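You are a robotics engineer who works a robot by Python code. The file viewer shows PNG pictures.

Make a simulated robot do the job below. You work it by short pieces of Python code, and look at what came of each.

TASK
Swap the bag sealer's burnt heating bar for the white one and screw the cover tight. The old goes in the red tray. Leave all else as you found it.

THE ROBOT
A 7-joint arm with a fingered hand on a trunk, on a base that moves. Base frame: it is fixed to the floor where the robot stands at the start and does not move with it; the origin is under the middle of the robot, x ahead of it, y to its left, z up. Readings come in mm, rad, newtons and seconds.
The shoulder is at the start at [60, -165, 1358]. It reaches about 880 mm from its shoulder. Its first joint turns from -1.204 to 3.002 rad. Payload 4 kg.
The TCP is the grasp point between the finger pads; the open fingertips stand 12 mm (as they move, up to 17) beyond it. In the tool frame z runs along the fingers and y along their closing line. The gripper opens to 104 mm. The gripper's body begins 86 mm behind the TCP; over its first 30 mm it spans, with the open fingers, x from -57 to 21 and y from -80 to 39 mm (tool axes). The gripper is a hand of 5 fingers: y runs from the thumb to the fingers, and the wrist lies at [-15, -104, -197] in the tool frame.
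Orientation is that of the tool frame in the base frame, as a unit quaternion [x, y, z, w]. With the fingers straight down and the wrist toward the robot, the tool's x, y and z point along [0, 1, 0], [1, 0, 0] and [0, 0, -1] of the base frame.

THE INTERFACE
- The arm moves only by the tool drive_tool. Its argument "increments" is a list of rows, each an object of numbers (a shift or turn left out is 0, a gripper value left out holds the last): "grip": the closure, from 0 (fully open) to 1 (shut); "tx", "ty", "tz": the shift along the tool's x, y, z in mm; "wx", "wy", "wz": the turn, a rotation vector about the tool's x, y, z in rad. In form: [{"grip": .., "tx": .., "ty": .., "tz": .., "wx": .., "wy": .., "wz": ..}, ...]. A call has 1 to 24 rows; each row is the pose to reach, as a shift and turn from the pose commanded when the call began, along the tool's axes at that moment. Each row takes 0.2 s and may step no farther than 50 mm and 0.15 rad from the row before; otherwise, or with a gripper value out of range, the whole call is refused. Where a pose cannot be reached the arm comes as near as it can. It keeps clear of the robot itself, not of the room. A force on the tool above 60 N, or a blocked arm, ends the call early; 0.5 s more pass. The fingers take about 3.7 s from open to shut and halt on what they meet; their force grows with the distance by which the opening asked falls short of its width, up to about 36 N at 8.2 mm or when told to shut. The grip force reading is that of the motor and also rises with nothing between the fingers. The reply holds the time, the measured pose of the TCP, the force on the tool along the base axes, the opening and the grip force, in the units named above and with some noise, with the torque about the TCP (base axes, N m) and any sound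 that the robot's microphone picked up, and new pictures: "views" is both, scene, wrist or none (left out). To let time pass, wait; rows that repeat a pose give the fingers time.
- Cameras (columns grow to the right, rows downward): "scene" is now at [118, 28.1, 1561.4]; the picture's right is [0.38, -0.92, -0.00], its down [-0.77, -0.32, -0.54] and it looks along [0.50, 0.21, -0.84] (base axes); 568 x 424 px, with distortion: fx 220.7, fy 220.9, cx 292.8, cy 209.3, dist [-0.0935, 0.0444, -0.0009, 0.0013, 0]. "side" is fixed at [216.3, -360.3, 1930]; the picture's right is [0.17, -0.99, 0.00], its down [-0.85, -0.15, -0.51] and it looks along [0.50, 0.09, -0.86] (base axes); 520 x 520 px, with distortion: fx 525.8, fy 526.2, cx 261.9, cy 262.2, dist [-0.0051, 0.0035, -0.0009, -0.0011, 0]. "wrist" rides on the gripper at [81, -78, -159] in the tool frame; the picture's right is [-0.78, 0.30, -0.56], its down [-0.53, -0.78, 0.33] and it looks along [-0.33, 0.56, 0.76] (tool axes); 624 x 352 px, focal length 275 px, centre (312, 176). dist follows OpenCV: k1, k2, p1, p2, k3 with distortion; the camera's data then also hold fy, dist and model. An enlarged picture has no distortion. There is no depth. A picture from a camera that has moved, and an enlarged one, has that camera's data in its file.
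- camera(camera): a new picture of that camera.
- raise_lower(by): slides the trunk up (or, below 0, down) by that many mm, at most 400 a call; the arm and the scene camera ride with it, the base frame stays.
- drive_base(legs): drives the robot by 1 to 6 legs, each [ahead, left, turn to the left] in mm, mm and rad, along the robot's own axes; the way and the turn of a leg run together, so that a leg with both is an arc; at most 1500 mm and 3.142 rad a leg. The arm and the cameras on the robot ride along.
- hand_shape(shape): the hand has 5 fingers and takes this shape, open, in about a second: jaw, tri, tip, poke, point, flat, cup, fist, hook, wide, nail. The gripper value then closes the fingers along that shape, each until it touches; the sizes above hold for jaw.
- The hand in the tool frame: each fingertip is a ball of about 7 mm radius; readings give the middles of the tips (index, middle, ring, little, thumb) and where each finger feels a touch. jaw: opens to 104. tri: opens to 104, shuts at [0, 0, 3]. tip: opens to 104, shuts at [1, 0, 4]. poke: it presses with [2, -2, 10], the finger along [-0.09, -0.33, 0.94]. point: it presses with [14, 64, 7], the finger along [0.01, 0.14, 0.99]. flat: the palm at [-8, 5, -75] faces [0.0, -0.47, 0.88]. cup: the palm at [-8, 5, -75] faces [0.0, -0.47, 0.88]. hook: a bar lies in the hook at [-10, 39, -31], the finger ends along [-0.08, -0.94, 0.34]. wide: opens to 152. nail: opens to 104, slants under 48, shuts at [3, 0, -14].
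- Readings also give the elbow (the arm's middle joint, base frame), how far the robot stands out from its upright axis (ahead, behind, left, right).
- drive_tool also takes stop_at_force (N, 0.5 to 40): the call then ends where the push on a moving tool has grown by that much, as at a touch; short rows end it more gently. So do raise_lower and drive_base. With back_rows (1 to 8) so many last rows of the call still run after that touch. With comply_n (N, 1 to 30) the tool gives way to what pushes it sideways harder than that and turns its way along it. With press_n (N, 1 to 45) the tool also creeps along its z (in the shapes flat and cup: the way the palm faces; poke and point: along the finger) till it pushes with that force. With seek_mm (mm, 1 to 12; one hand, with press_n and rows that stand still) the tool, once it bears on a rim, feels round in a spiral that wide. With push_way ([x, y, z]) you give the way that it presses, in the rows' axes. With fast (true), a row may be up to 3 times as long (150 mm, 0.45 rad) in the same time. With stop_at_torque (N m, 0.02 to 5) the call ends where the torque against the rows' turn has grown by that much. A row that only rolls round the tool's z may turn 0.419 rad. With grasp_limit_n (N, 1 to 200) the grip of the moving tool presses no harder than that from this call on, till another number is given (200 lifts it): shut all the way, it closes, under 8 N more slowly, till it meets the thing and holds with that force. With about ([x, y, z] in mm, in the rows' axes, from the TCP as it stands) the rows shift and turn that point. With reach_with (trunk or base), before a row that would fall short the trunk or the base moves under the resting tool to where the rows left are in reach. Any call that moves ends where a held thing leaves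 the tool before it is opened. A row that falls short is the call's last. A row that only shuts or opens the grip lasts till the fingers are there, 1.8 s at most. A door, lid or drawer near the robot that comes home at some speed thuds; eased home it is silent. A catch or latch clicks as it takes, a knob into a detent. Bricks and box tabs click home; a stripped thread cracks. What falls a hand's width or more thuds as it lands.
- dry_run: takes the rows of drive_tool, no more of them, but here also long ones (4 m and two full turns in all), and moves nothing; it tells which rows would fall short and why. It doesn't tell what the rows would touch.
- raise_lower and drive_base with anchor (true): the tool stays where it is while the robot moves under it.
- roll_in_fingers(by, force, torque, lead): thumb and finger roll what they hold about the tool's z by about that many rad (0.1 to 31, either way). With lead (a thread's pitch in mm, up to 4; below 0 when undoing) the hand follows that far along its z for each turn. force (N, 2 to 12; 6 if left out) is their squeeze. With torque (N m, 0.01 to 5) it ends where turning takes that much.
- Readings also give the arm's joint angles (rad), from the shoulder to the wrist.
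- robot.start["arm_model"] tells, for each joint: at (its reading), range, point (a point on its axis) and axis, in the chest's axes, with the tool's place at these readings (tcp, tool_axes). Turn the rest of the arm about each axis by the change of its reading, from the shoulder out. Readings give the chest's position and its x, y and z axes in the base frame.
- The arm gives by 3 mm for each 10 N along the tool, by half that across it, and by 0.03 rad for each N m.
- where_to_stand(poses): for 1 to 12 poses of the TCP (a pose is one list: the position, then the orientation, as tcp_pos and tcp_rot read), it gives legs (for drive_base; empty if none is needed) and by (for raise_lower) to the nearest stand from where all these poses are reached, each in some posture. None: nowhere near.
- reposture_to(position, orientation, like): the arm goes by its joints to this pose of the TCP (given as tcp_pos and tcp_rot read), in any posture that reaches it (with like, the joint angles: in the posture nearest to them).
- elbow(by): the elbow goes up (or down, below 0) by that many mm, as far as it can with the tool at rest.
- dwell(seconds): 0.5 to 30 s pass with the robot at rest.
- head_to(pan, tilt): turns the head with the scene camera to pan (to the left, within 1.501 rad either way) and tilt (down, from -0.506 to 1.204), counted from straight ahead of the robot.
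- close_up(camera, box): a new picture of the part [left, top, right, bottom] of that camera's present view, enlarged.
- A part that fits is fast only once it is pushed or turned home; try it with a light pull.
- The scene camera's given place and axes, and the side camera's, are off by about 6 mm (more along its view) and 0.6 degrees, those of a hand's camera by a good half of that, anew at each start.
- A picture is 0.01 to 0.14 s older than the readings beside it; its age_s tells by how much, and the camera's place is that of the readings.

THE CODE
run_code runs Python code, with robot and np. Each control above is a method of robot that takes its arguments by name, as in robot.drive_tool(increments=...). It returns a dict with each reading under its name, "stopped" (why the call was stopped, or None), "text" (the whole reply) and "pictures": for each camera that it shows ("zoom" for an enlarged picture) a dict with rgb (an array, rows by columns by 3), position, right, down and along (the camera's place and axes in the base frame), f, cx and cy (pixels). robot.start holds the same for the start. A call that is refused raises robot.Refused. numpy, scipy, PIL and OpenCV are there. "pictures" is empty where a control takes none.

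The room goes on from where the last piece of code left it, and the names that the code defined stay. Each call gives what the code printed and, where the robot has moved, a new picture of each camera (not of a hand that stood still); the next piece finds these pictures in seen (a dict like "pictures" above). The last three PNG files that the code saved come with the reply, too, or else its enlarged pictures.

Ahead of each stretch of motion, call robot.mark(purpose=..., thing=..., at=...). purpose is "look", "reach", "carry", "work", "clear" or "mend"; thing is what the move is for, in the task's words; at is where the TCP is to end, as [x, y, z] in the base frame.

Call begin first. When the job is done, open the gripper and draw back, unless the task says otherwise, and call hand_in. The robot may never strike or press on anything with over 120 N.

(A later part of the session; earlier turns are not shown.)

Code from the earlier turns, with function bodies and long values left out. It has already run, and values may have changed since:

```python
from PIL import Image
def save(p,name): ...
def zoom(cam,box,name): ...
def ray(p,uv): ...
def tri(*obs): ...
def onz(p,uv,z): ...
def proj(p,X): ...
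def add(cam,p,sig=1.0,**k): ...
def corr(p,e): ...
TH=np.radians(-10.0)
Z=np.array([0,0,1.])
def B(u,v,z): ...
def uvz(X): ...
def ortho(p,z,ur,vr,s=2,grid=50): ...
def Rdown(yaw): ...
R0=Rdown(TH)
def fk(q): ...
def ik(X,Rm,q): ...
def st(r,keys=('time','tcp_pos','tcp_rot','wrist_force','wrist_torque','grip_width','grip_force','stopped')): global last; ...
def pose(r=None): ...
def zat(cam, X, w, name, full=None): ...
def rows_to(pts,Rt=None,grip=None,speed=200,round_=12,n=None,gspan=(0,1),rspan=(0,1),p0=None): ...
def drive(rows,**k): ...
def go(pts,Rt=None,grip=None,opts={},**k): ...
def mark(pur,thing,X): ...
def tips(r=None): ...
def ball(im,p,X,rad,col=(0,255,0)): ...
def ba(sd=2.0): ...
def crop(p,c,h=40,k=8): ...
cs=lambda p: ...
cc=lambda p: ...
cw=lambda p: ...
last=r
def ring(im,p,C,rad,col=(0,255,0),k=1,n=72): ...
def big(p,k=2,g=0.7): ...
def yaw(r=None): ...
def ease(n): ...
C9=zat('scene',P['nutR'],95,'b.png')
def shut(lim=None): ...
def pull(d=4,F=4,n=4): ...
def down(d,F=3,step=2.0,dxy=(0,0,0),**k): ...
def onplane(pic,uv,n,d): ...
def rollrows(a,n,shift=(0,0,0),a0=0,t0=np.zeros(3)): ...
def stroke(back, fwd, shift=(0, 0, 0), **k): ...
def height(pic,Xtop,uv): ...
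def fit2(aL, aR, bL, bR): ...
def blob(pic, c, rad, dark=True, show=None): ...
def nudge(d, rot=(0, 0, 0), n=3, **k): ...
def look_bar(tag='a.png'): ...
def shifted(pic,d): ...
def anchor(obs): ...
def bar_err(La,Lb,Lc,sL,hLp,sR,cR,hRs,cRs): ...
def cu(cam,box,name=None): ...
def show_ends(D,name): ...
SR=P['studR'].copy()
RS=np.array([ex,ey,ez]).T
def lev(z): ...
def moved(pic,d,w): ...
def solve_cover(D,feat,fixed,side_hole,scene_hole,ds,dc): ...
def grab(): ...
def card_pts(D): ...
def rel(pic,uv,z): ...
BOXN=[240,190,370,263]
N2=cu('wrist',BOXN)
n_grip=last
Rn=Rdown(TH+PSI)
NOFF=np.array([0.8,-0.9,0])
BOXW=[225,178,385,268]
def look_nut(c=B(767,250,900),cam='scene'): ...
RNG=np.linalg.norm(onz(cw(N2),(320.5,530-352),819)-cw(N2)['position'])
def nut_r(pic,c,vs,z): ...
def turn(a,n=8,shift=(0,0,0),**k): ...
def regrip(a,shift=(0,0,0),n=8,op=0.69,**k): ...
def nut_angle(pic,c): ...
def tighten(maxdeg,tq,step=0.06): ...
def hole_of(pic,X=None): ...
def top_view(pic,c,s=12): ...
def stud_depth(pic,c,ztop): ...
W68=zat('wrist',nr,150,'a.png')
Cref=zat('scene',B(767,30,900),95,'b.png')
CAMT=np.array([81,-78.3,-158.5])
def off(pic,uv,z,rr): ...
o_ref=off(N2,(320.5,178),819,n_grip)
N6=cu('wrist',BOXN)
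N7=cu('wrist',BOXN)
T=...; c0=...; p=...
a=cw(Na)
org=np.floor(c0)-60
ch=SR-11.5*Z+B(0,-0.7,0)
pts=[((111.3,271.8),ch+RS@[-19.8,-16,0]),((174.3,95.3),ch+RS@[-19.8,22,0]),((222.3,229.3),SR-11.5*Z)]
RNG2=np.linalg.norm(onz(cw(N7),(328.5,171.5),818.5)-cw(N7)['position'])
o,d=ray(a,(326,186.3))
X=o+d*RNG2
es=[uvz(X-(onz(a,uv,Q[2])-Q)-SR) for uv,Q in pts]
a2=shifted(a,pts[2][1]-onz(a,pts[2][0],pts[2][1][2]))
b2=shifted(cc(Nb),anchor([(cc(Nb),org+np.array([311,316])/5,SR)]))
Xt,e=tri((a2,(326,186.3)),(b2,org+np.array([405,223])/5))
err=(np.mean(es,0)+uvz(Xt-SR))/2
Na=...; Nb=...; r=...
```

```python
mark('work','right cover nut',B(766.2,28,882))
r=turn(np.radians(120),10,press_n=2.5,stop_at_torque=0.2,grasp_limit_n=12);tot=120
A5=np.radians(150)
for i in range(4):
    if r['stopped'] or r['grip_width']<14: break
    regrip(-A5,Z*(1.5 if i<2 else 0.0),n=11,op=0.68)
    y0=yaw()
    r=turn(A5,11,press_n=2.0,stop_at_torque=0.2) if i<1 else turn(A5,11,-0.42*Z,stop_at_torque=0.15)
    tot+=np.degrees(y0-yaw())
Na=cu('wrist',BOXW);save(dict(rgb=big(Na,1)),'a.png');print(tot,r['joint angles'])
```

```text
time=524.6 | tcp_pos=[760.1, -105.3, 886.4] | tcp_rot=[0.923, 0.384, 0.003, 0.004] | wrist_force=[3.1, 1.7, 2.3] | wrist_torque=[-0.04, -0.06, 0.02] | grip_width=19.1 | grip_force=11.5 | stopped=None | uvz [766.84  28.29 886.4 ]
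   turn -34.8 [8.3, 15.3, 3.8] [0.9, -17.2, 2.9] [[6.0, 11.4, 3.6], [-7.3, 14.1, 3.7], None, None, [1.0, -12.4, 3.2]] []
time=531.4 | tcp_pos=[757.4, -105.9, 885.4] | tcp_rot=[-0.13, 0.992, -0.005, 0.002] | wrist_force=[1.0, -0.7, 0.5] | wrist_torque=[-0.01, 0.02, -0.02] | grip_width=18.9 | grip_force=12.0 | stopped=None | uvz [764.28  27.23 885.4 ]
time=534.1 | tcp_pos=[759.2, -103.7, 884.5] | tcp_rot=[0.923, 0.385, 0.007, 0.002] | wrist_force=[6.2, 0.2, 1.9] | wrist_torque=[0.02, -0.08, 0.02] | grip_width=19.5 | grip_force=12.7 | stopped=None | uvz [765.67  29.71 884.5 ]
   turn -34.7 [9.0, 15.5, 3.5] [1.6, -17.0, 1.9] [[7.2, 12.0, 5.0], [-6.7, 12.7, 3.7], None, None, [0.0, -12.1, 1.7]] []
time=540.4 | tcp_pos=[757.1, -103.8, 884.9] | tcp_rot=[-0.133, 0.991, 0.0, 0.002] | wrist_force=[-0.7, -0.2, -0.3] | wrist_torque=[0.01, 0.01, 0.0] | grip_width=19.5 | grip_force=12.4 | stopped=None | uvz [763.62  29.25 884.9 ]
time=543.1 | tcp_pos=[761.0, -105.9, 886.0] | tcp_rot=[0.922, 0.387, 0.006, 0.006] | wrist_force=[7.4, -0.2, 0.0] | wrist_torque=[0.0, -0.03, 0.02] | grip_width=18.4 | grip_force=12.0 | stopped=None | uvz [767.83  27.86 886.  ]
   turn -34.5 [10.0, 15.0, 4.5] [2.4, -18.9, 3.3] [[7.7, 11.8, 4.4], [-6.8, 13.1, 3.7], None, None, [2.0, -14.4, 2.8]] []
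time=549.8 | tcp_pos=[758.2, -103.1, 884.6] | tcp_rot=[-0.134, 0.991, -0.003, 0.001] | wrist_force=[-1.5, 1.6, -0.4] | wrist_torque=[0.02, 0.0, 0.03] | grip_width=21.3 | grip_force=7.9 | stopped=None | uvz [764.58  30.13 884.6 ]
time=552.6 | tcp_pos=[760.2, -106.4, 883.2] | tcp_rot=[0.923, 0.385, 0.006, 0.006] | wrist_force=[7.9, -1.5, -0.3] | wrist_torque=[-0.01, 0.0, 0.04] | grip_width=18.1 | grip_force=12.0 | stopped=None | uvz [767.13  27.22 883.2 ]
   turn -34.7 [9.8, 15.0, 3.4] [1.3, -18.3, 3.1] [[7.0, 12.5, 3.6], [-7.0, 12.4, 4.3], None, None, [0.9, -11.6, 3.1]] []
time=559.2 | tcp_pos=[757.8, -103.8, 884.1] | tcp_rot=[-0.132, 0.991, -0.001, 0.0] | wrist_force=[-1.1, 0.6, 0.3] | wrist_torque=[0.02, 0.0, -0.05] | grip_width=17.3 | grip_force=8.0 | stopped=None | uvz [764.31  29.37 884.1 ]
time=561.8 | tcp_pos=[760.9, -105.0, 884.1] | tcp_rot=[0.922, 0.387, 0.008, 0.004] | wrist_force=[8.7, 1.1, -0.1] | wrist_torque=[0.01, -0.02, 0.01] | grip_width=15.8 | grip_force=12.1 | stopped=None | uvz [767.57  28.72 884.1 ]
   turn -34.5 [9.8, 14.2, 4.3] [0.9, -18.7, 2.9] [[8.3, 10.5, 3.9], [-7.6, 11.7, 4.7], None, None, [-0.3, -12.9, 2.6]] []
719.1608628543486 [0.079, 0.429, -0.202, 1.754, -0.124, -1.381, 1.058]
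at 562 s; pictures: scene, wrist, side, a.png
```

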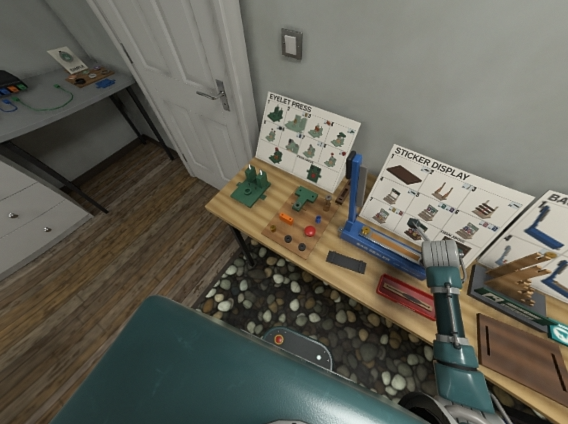

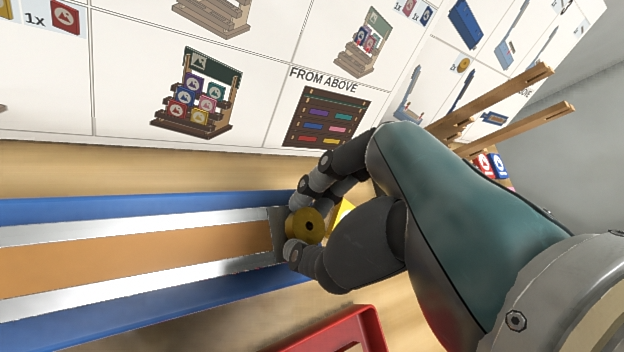

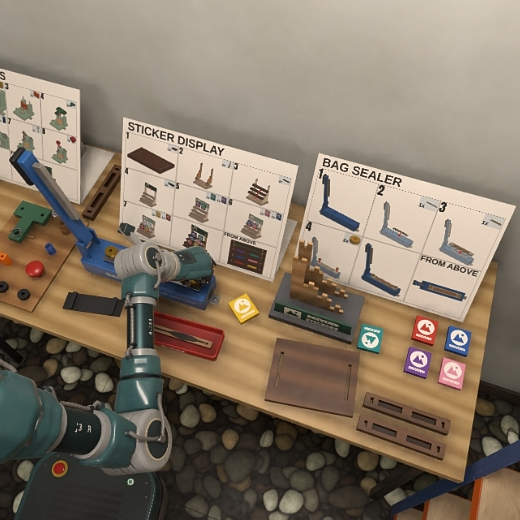

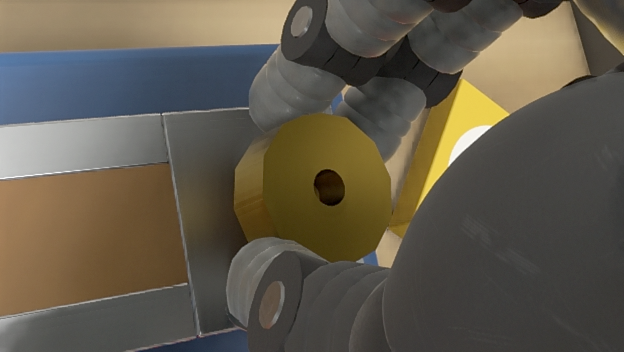

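```python
for i in range(7):
    regrip(-A5,B(2.0,0,0) if i==0 else (0,0,0),n=11,op=0.68)
    y0=yaw()
    r=turn(A5,11 if i<3 else 15,-0.42*Z,stop_at_torque=0.13);tot+=np.degrees(y0-yaw())
    Na=cu('wrist',BOXW);h=hole_of(Na);dep=stud_depth(Na,h,886);print('   depth',dep,round(tot))
    if r['stopped'] or r['grip_width']<12 or r['wrist_torque'][2]>0.1 or dep[0]<4.8: break
save(dict(rgb=big(Na,1)),'a.png');print(tot,h,nut_angle(Na,h))
```

```text
time=567.8 | tcp_pos=[759.4, -105.9, 884.1] | tcp_rot=[-0.132, 0.991, -0.002, 0.001] | wrist_force=[1.9, -1.6, -0.7] | wrist_torque=[0.04, 0.02, 0.02] | grip_width=17.2 | grip_force=12.1 | stopped=None | uvz [766.25  27.58 884.1 ]
time=570.9 | tcp_pos=[760.5, -106.0, 882.6] | tcp_rot=[0.923, 0.386, 0.0, 0.003] | wrist_force=[1.8, -0.9, 1.3] | wrist_torque=[-0.01, 0.0, 0.02] | grip_width=17.1 | grip_force=12.1 | stopped=None | uvz [767.35  27.67 882.6 ]
   turn -34.6 [9.1, 15.9, 3.9] [0.7, -18.0, 2.4] [[7.7, 11.8, 3.8], [-5.7, 10.8, 4.5], None, None, [0.9, -13.3, 3.4]] []
   depth (6.48, 3.33) 869
time=575.8 | tcp_pos=[759.0, -107.2, 881.7] | tcp_rot=[-0.132, 0.991, -0.002, 0.001] | wrist_force=[-1.8, 0.6, -0.1] | wrist_torque=[-0.04, 0.01, 0.02] | grip_width=19.0 | grip_force=11.8 | stopped=None | uvz [766.08  26.23 881.7 ]
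time=578.5 | tcp_pos=[761.4, -104.1, 880.5] | tcp_rot=[0.923, 0.386, 0.003, 0.004] | wrist_force=[4.5, 3.0, 0.3] | wrist_torque=[0.03, 0.01, 0.01] | grip_width=19.6 | grip_force=12.0 | stopped=None | uvz [767.91  29.7  880.5 ]
   turn -34.6 [9.5, 15.1, 4.4] [1.0, -17.9, 3.2] [[6.5, 10.6, 4.2], [-6.3, 12.5, 3.2], None, None, [-0.3, -11.9, 2.7]] []
   depth (6.04, 3.33) 1019
time=584.0 | tcp_pos=[758.5, -106.2, 882.4] | tcp_rot=[-0.133, 0.991, -0.001, -0.001] | wrist_force=[0.0, 1.1, 0.2] | wrist_torque=[-0.01, 0.02, -0.03] | grip_width=20.3 | grip_force=12.3 | stopped=None | uvz [765.42  27.13 882.4 ]
time=586.6 | tcp_pos=[760.7, -104.1, 882.0] | tcp_rot=[0.924, 0.383, 0.002, 0.0] | wrist_force=[5.9, 4.5, -0.3] | wrist_torque=[-0.01, -0.05, -0.01] | grip_width=19.8 | grip_force=11.9 | stopped=None | uvz [767.22  29.58 882.  ]
   turn -35.0 [8.2, 15.4, 3.5] [0.0, -17.9, 2.6] [[5.8, 11.0, 4.0], [-8.8, 11.9, 3.5], None, None, [-0.9, -12.8, 2.3]] []
   depth (5.64, 3.32) 1169
time=592.2 | tcp_pos=[761.1, -104.6, 882.4] | tcp_rot=[-0.132, 0.991, -0.003, 0.001] | wrist_force=[1.9, 2.2, 0.1] | wrist_torque=[0.02, 0.0, -0.04] | grip_width=16.5 | grip_force=12.5 | stopped=None | uvz [767.7   29.15 882.4 ]
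time=595.6 | tcp_pos=[759.6, -107.6, 881.3] | tcp_rot=[0.924, 0.383, 0.004, 0.002] | wrist_force=[2.5, -0.6, -0.1] | wrist_torque=[-0.02, 0.01, 0.04] | grip_width=16.3 | grip_force=12.3 | stopped=None | uvz [766.74  25.94 881.3 ]
   turn -35.0 [9.9, 15.8, 3.7] [0.4, -18.1, 2.9] [[9.4, 12.1, 3.8], [-6.7, 11.2, 4.3], None, None, [2.0, -13.4, 3.0]] []
   depth (5.24, 3.34) 1319
time=600.7 | tcp_pos=[759.4, -105.2, 881.7] | tcp_rot=[-0.131, 0.991, -0.002, -0.002] | wrist_force=[0.7, 0.2, -0.5] | wrist_torque=[0.05, 0.03, 0.01] | grip_width=20.8 | grip_force=9.5 | stopped=None | uvz [766.13  28.27 881.7 ]
time=604.1 | tcp_pos=[759.3, -105.0, 881.8] | tcp_rot=[0.923, 0.384, -0.001, 0.001] | wrist_force=[0.8, 4.2, 0.8] | wrist_torque=[0.03, -0.02, 0.03] | grip_width=20.9 | grip_force=11.3 | stopped=None | uvz [766.    28.45 881.8 ]
   turn -34.8 [10.0, 16.2, 4.1] [0.7, -17.0, 3.3] [[5.4, 12.4, 4.3], [-5.1, 13.8, 4.2], None, None, [1.2, -11.7, 3.5]] []
   depth (4.84, 3.32) 1469
time=609.5 | tcp_pos=[759.0, -106.2, 880.3] | tcp_rot=[-0.132, 0.991, -0.002, 0.001] | wrist_force=[-1.4, 1.4, 0.3] | wrist_torque=[0.01, 0.0, -0.03] | grip_width=20.5 | grip_force=11.3 | stopped=None | uvz [765.91  27.21 880.3 ]
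time=611.6 | tcp_pos=[759.2, -105.7, 881.1] | tcp_rot=[0.342, 0.94, 0.001, 0.0] | wrist_force=[-2.5, 0.4, 0.9] | wrist_torque=[-0.04, 0.04, 0.18] | grip_width=18.5 | grip_force=11.5 | stopped=stopped in row 7: the torque grew by the amount asked; the commanded pose is now the measured one | uvz [766.02  27.74 881.1 ]
   turn 60.0 [10.0, 14.4, 3.9] [-1.1, -16.5, 3.6] [[6.9, 11.7, 4.0], [-6.5, 12.3, 4.3], None, None, [-1.0, -11.9, 3.0]] []
   depth (4.64, 3.28) 1524
1524.179346304173 [331.24 179.63] (np.float64(13.25), np.float64(0.09802125567791627))
at 612 s; pictures: scene, wrist, side, a.png
```

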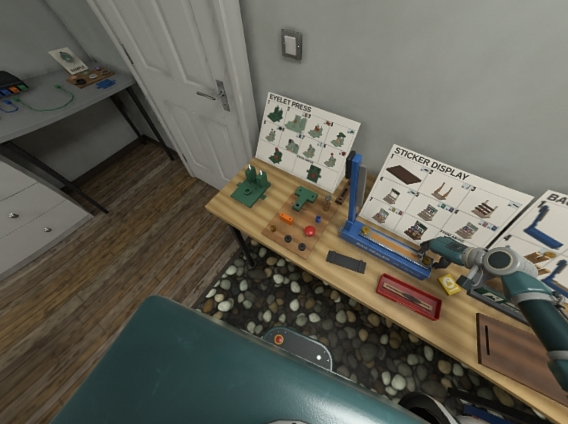

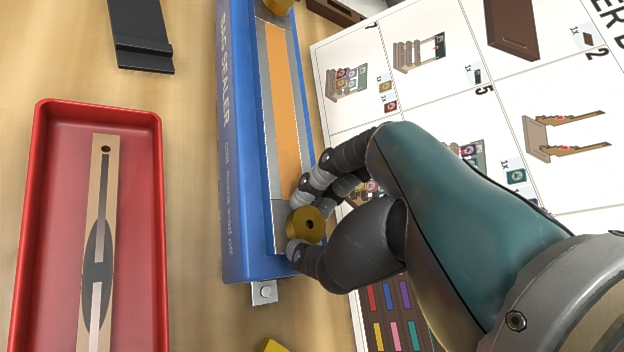

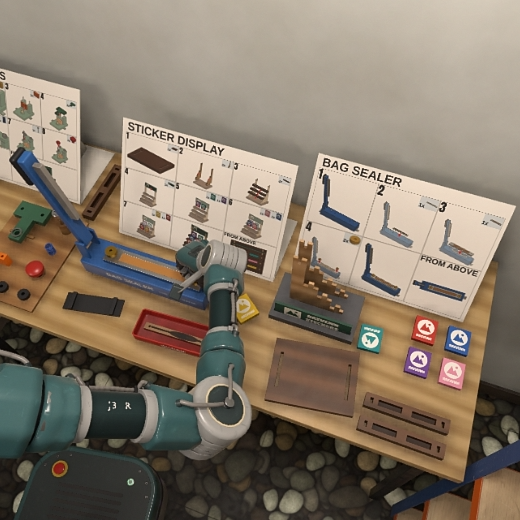

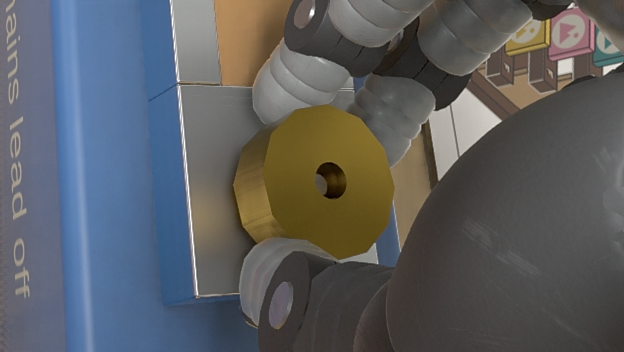

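```python
y0=yaw();a0=nut_angle(Na,h)[0]
r=drive([{'grip':1.0}]+[dict(wz=float(np.radians(36)*(i+1)/11),grip=1.0) for i in range(11)],stop_at_torque=0.2,grasp_limit_n=25);print(np.degrees(yaw()-TH),r['fingertips'],r.get('touch'))
Nb2=cu('wrist',BOXW);Image.fromarray(np.vstack([big(Na,1),big(Nb2,1)])).save('a.png');h2=hole_of(Nb2)
print('hand turned',np.degrees(y0-yaw()),a0,nut_angle(Nb2,h2),stud_depth(Nb2,h2,886));print(list(r.keys())[-4:])
```

```text
time=615.0 | tcp_pos=[758.8, -105.8, 879.0] | tcp_rot=[0.522, 0.853, -0.002, -0.001] | wrist_force=[-1.1, 0.4, 0.6] | wrist_torque=[0.05, -0.01, 0.33] | grip_width=16.8 | grip_force=24.7 | stopped=stopped in row 9: the torque grew by the amount asked; the commanded pose is now the measured one | uvz [765.64  27.57 879.  ]
37.07020520271425 [[9.5, 14.4, 4.2], [-9.9, 17.4, 4.0], [-24.9, -4.6, -66.1], [-37.1, -5.8, -70.8], [0.5, -17.3, 2.1]] [[6.5, 11.2, 4.2], [-7.4, 13.0, 4.4], None, None, [1.7, -12.8, 2.2]]
hand turned 22.943970040142563 13.25 (np.float64(25.5), np.float64(0.11866886715719663)) (4.64, 3.29)
['chest axes', 'head pan, tilt', 'stopped in row 9', 'pictures']
at 615 s; pictures: scene, wrist, side, a.png
```

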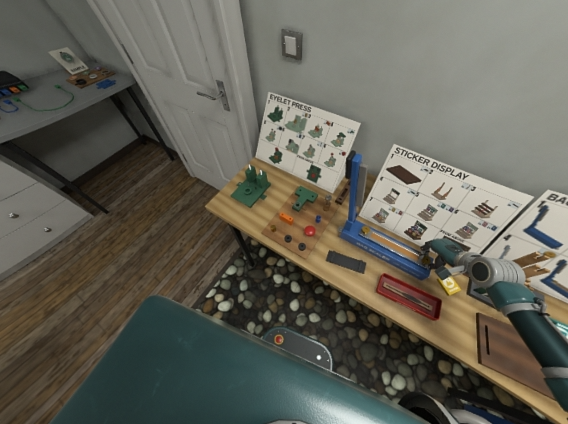

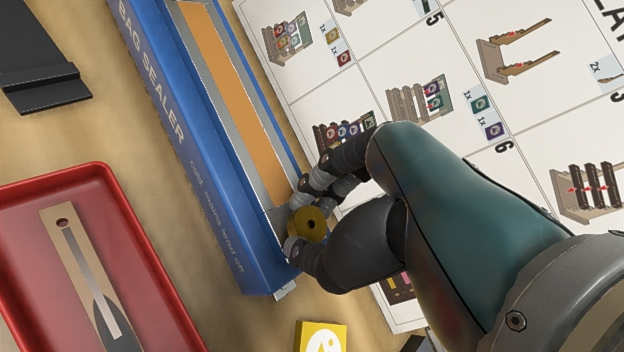

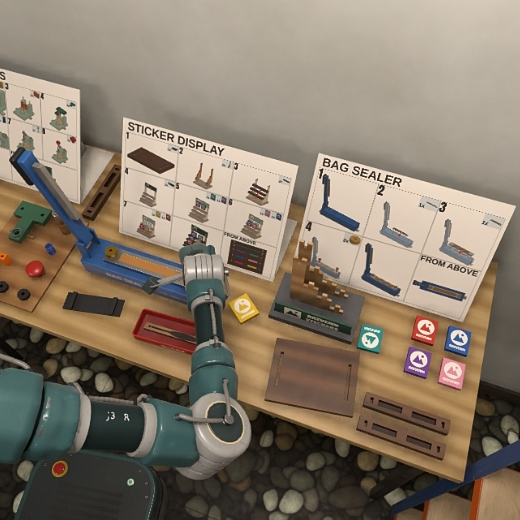

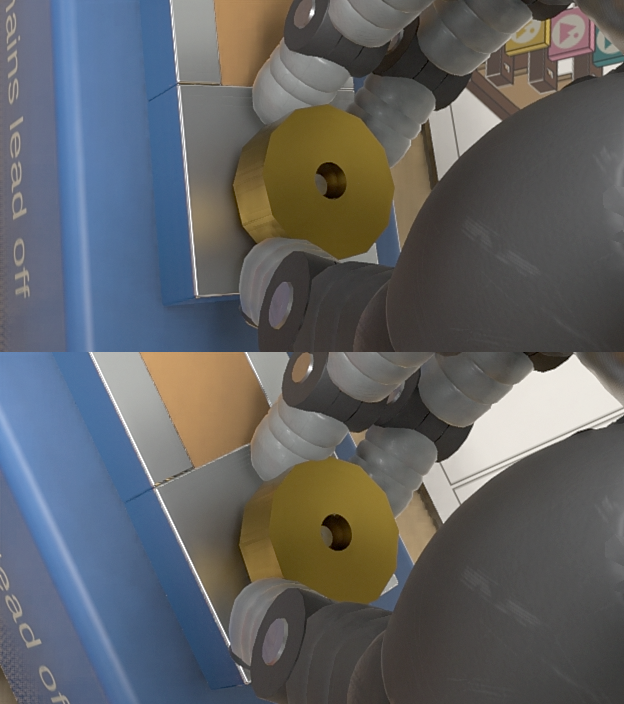

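```python
print(r['text'])
r=drive([dict(wz=float(np.radians(14)*(i+1)/5)) for i in range(5)],stop_at_torque=0.12);print(r['text'])
Nb3=cu('wrist',BOXW);h3=hole_of(Nb3);print(nut_angle(Nb3,h3),stud_depth(Nb3,h3,886))
mark('clear','right cover nut',B(620,60,1000))
r=drive([{'grip':0.6}])
Nb4=cu('wrist',BOXW);h4=hole_of(Nb4);print(nut_angle(Nb4,h4),stud_depth(Nb4,h4,886))
Image.fromarray(np.vstack([big(Nb3,1),big(Nb4,1)])).save('a.png')
```

```text
time: 615.0
tcp_pos: [758.8, -105.8, 879.0]
tcp_rot: [0.522, 0.853, -0.002, -0.001]
wrist_force: [-1.1, 0.4, 0.6]
wrist_torque: [0.05, -0.01, 0.33]
grip_width: 16.8
grip_force: 24.7
shape: tri
fingertips: [[9.5, 14.4, 4.2], [-9.9, 17.4, 4.0], [-24.9, -4.6, -66.1], [-37.1, -5.8, -70.8], [0.5, -17.3, 2.1]]
touch: [[6.5, 11.2, 4.2], [-7.4, 13.0, 4.4], -, -, [1.7, -12.8, 2.2]]
joint angles: [0.18, 0.935, -0.494, 1.606, 1.047, -0.737, -0.213]
elbow: [371.2, -245.9, 1154.5]
joints allow a turn about the tool's z of: [4.014, -2.793]
trunk travel left (down, up): [-853.0, 57.0]
robot x, y, heading: [251.3, 187.9, 0.005]
stands out: [561.0, 240.0, 240.0, 514.0]
chest position: [256.4, 183.1, 1357.1]
chest axes: [[1.0, 0.0045, -0.0014], [-0.0045, 1.0, 0.0034], [0.0014, -0.0034, 1.0]]
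head pan, tilt: [0.394, 0.997]
stopped in row 9: the torque grew by the amount asked; the commanded pose is now the measured one
time=616.8 | tcp_pos=[762.6, -98.3, 880.5] | tcp_rot=[0.627, 0.779, 0.003, 0.003] | wrist_force=[9.2, 9.8, -0.4] | wrist_torque=[-0.03, -0.02, 0.04] | grip_width=13.2 | grip_force=25.3 | stopped=None | uvz [768.08  35.62 880.5 ]
time: 616.8
tcp_pos: [762.6, -98.3, 880.5]
tcp_rot: [0.627, 0.779, 0.003, 0.003]
wrist_force: [9.2, 9.8, -0.4]
wrist_torque: [-0.03, -0.02, 0.04]
grip_width: 13.2
grip_force: 25.3
shape: tri
fingertips: [[8.4, 8.9, 2.4], [-9.6, 13.9, 2.8], [-24.9, -4.6, -66.1], [-37.1, -5.8, -70.8], [12.6, 3.2, -4.6]]
touch: [-, [-8.0, 10.0, 2.4], -, -, -]
joint angles: [0.098, 0.866, -0.403, 1.686, 0.716, -0.791, 0.195]
elbow: [355.7, -231.5, 1136.0]
joints allow a turn about the tool's z of: [3.84, -2.967]
trunk travel left (down, up): [-853.0, 57.0]
robot x, y, heading: [254.6, 186.4, 0.012]
stands out: [562.0, 240.0, 240.0, 499.0]
chest position: [260.2, 184.9, 1356.0]
chest axes: [[1.0, 0.0059, -0.004], [-0.0059, 1.0, 0.0018], [0.004, -0.0018, 1.0]]
head pan, tilt: [0.394, 0.997]
(np.float64(12.5), np.float64(0.24639053482717635)) (2.64, 3.3)
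time=619.8 | tcp_pos=[764.0, -97.6, 880.7] | tcp_rot=[0.628, 0.778, 0.006, 0.001] | wrist_force=[-0.1, 0.2, 0.3] | wrist_torque=[-0.02, 0.01, 0.0] | grip_width=43.7 | grip_force=0.2 | stopped=None | uvz [769.34  36.55 880.7 ]
(np.float64(19.5), np.float64(0.05409691276391694)) (4.8, 3.32)
at 620 s; pictures: scene, wrist, side, a.png
```

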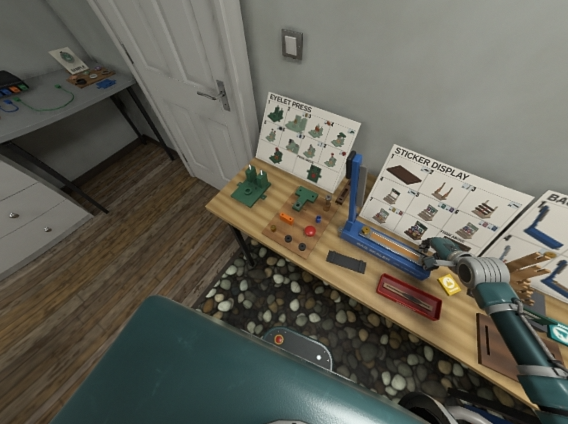

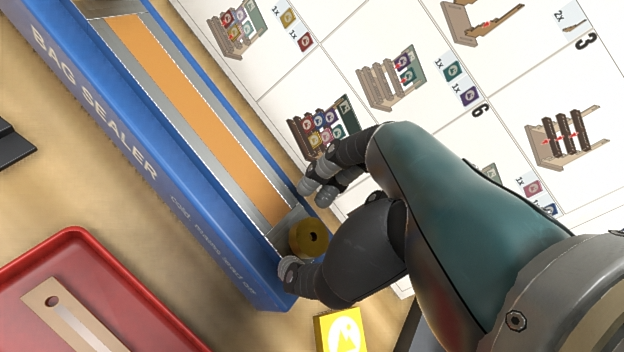

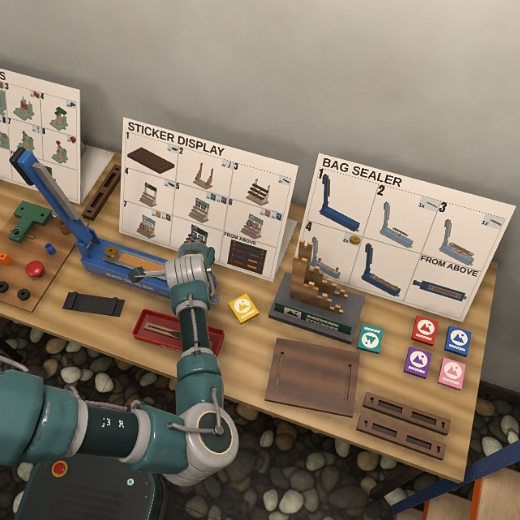

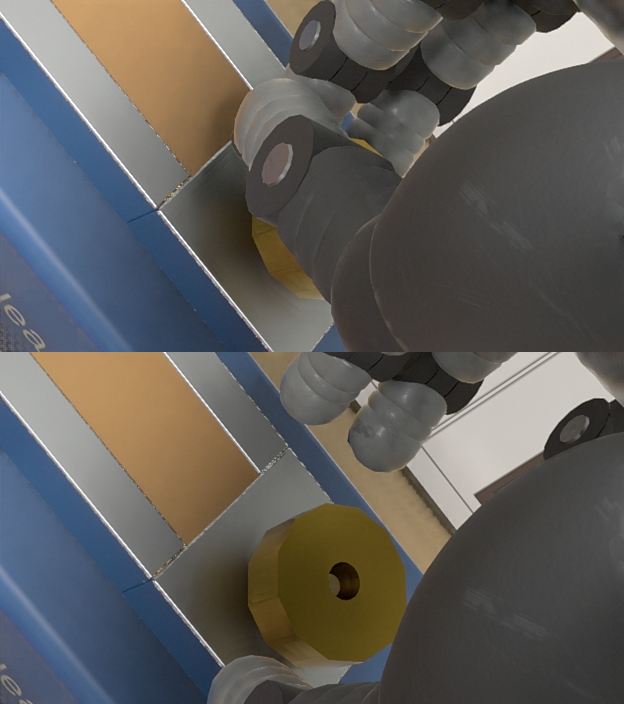

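```python
print(h4)
for zt_ in (885,886,887): print(stud_depth(Nb4,(344.5,229),zt_),stud_depth(Nb2,h2,zt_))
res=[]
for box in ([262,207,366,266],[255,200,365,262],[250,198,380,271],[240,195,390,280]):
    q=cu('wrist',box);c=proj(q,onz(Nb4,(344.5,229),886));res.append(stud_depth(q,c,886));print(res[-1],nut_angle(q,c) if box[2]-box[0]>140 else '')
    if box[0]==262: Image.fromarray(big(q,2)).save('a.png')
```

```text
[343.13 228.1 ]
(4.84, 3.34) (4.64, 3.31)
(4.8, 3.32) (4.64, 3.29)
(4.76, 3.3) (4.6, 3.27)
(4.84, 3.31) 
(4.84, 3.33) 
(4.8, 3.31) 
(4.8, 3.33) (np.float64(19.25), np.float64(0.05302205739139759))
at 620 s; pictures: a.png
```

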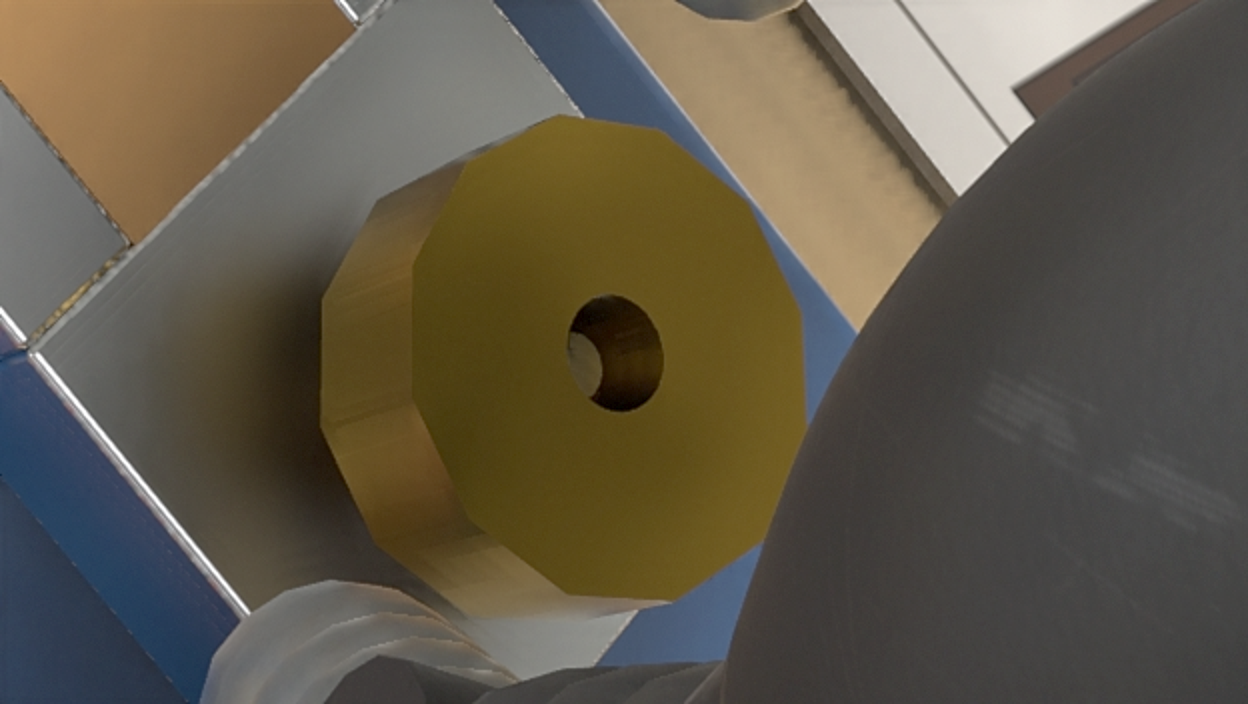

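```python
mark('mend','right cover nut',B(766,28,881))
r=drive(rollrows(-np.radians(25),4,1.5*Z),stop_at_force=5);print(r.get('touch'),r['robot x, y, heading'])
q=cu('wrist',BOXW);h=hole_of(q);print(h,nut_angle(q,h),stud_depth(q,h,886))
X=onz(cw(q),h,886)-(q['position']-pose()[1]@CAMT);print(pose()[1].T@X, pose(n_grip)[1].T@o_ref)
save(dict(rgb=big(q,1)),'a.png')
```

```text
time=621.1 | tcp_pos=[759.8, -105.3, 881.2] | tcp_rot=[0.442, 0.897, -0.001, 0.002] | wrist_force=[-1.0, 0.2, 0.4] | wrist_torque=[0.02, 0.01, -0.02] | grip_width=42.0 | grip_force=0.1 | stopped=None | uvz [766.54  28.24 881.2 ]
None [254.7, 186.4, 0.012]
[324.7  185.66] (np.float64(19.0), np.float64(0.05894860005386515)) (4.84, 3.31)
[-1.09  0.52 -4.33] [-0.05 -2.16 -4.9 ]
at 621 s; pictures: scene, wrist, side, a.png
```

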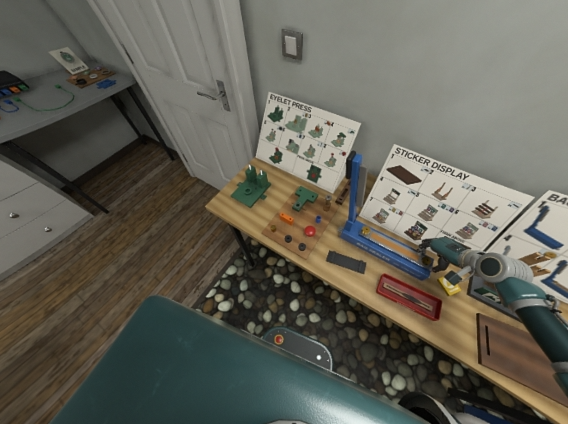

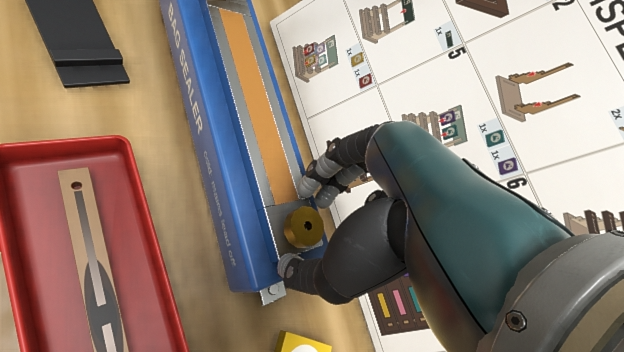

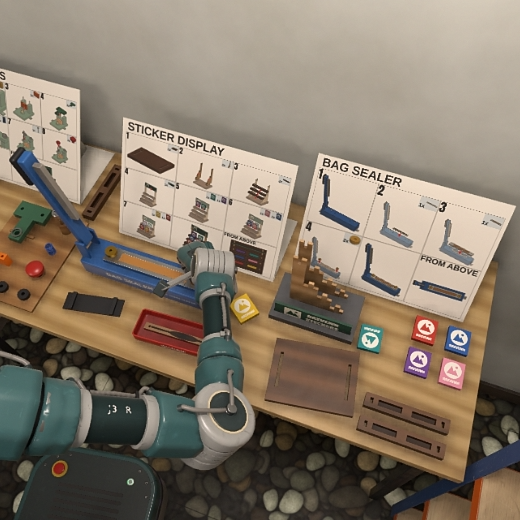

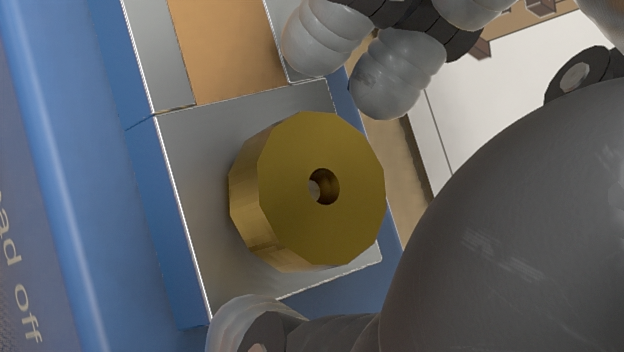

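```python
r=drive([{'grip':1.0},{'grip':1.0}],grasp_limit_n=19);print(r['fingertips'],r.get('touch'))
q1_=cu('wrist',BOXW);h=hole_of(q1_);print(nut_angle(q1_,h),stud_depth(q1_,h,886));y0=yaw()
r=tighten(24,0.2,step=0.045)
q2_=cu('wrist',BOXW);h=hole_of(q2_);print('hand',np.degrees(y0-yaw()),nut_angle(q2_,h),stud_depth(q2_,h,886))
Image.fromarray(np.vstack([big(q1_,1),big(q2_,1)])).save('a.png')
```

```text
time=623.2 | tcp_pos=[758.6, -105.3, 881.8] | tcp_rot=[0.441, 0.898, -0.002, 0.002] | wrist_force=[-1.6, -0.2, 0.1] | wrist_torque=[-0.03, 0.03, -0.01] | grip_width=16.8 | grip_force=19.2 | stopped=None | uvz [765.36  28.03 881.8 ]
[[9.3, 15.0, 3.9], [-7.4, 17.0, 3.8], [-24.1, -7.0, -62.5], [-36.1, -7.0, -68.3], [0.6, -17.4, 3.5]] [[5.7, 11.0, 3.9], [-8.0, 12.4, 4.6], None, None, [0.1, -12.8, 3.3]]
(np.float64(19.75), np.float64(0.171966736698561)) (4.6, 3.3)
time=626.1 | tcp_pos=[758.2, -104.8, 881.4] | tcp_rot=[0.56, 0.829, 0.0, -0.001] | wrist_force=[-3.0, -0.6, 0.3] | wrist_torque=[-0.02, -0.01, 0.24] | grip_width=17.5 | grip_force=19.0 | stopped=stopped in row 8: the torque grew by the amount asked; the commanded pose is now the measured one | uvz [764.88  28.45 881.4 ]
31.92100399011174 [[9.6, 14.0, 3.0], [-9.7, 17.1, 3.4]] [-1.3, -16.2, 3.1]
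hand 15.768208518846178 (np.float64(15.25), np.float64(0.17727744598024073)) (4.6, 3.29)
at 626 s; pictures: scene, wrist, side, a.png
```

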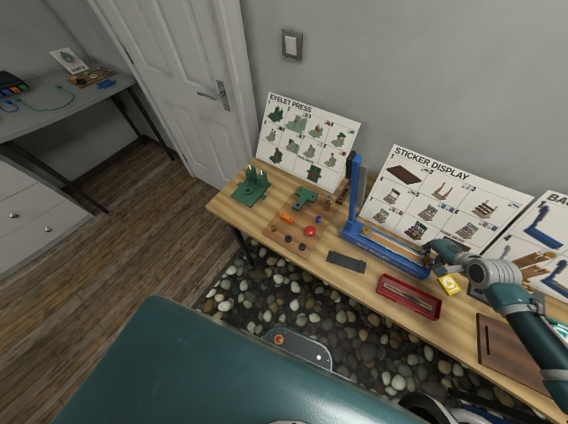

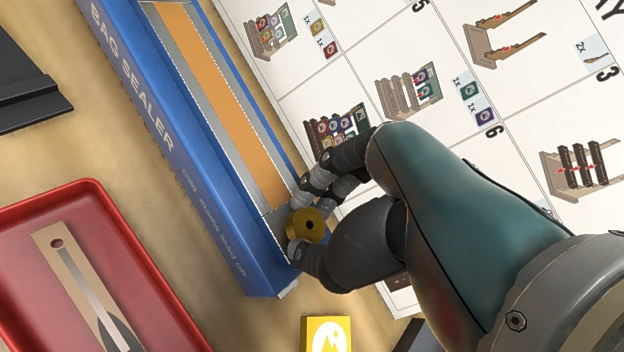

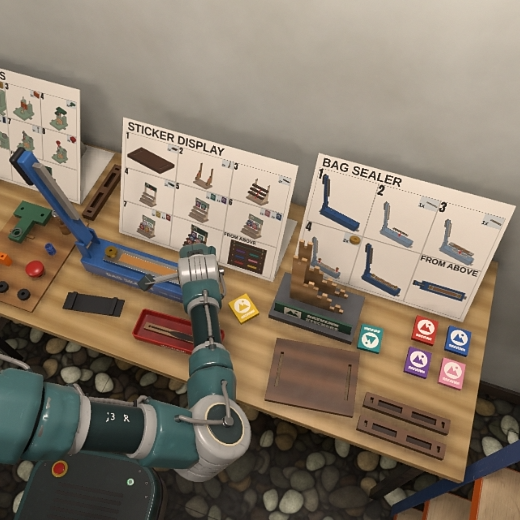

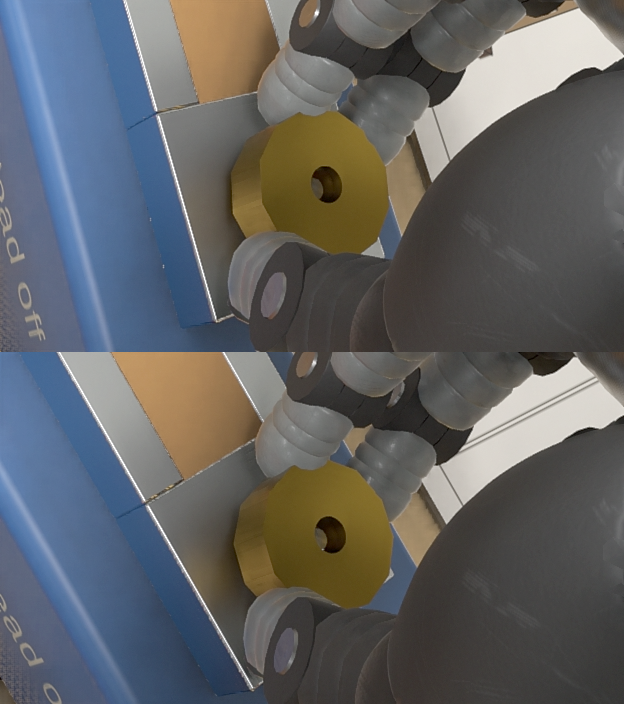

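```python
T=B(590,-20,1000)
mark('clear','right cover nut',T)
r=drive([{'grip':0.6}])
q=cu('wrist',BOXW);h=hole_of(q);print(nut_angle(q,h),stud_depth(q,h,886),r.get('touch'))
p=pose()[0]
r=go([p+55*Z,T],R0,grip=0.0,gspan=(0.2,1),rspan=(0.15,1),speed=170)
Sf=cu('side',[40,200,240,380],'a.png');Cf=zat('scene',B(740,140,860),120,'b.png')
now=robot.camera(camera='side')['pictures']['side']['rgb'];a=robot.start['pictures']['side']['rgb']
Image.fromarray(np.hstack([now,np.clip(np.abs(a.astype(int)-now)*3,0,255).astype('u1')])).save('c.png')
```

```text
time=627.6 | tcp_pos=[758.8, -105.6, 881.7] | tcp_rot=[0.562, 0.827, 0.0, -0.001] | wrist_force=[-0.1, 0.2, -0.1] | wrist_torque=[0.0, 0.01, -0.01] | grip_width=40.9 | grip_force=0.1 | stopped=None | uvz [765.61  27.77 881.7 ]
(np.float64(18.75), np.float64(0.05301124303910667)) (4.8, 3.32) None
time=631.0 | tcp_pos=[579.0, -120.7, 999.3] | tcp_rot=[0.766, 0.643, 0.002, 0.003] | wrist_force=[0.0, -0.9, -0.9] | wrist_torque=[0.0, 0.02, 0.02] | grip_width=98.9 | grip_force=0.0 | stopped=None | uvz [591.16 -18.32 999.3 ]
at 631 s; pictures: scene, wrist, side, a.png, b.png, c.png
```

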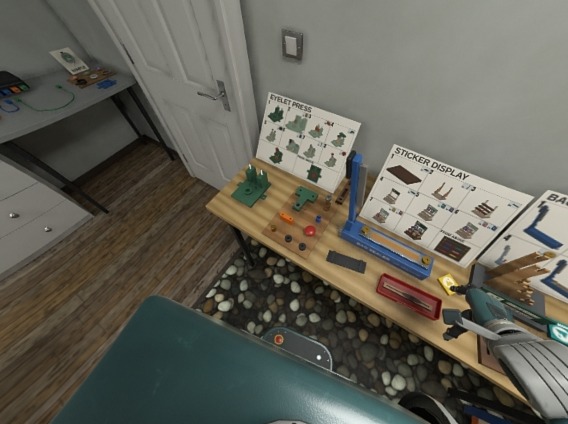

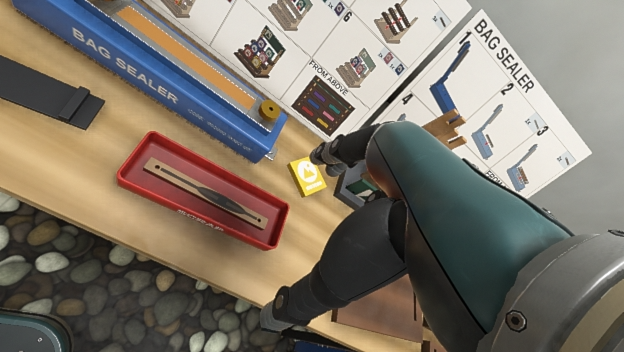

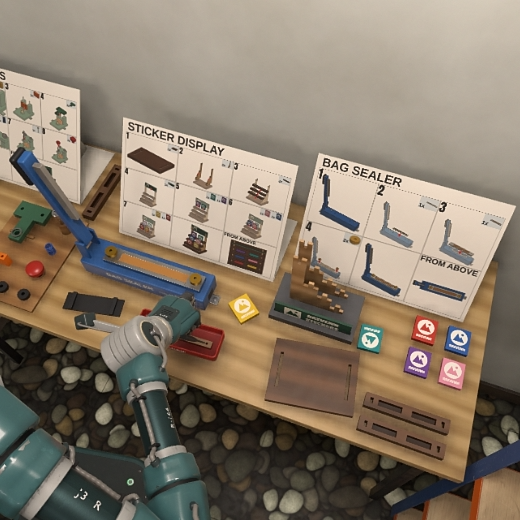

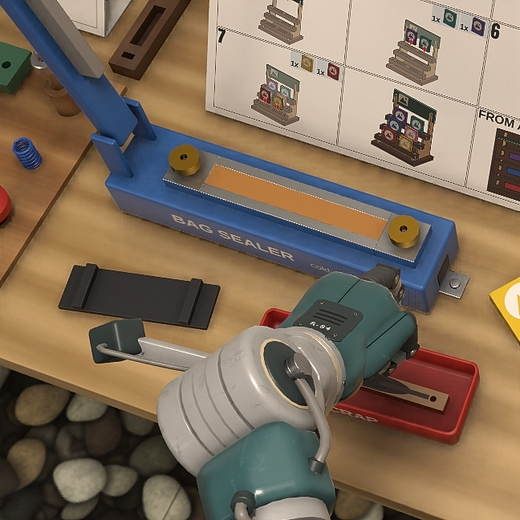

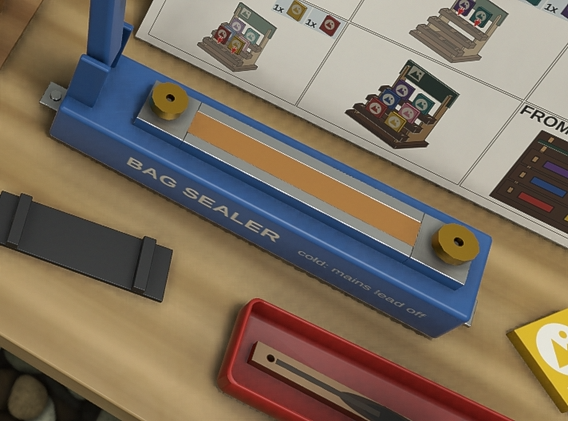

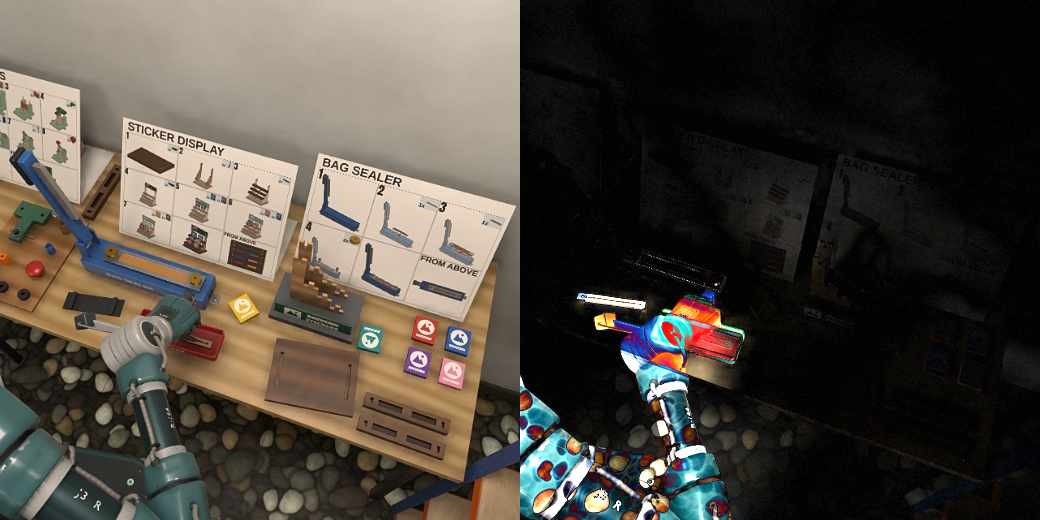

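Request:
hand_in()

```text
Handed in.
```

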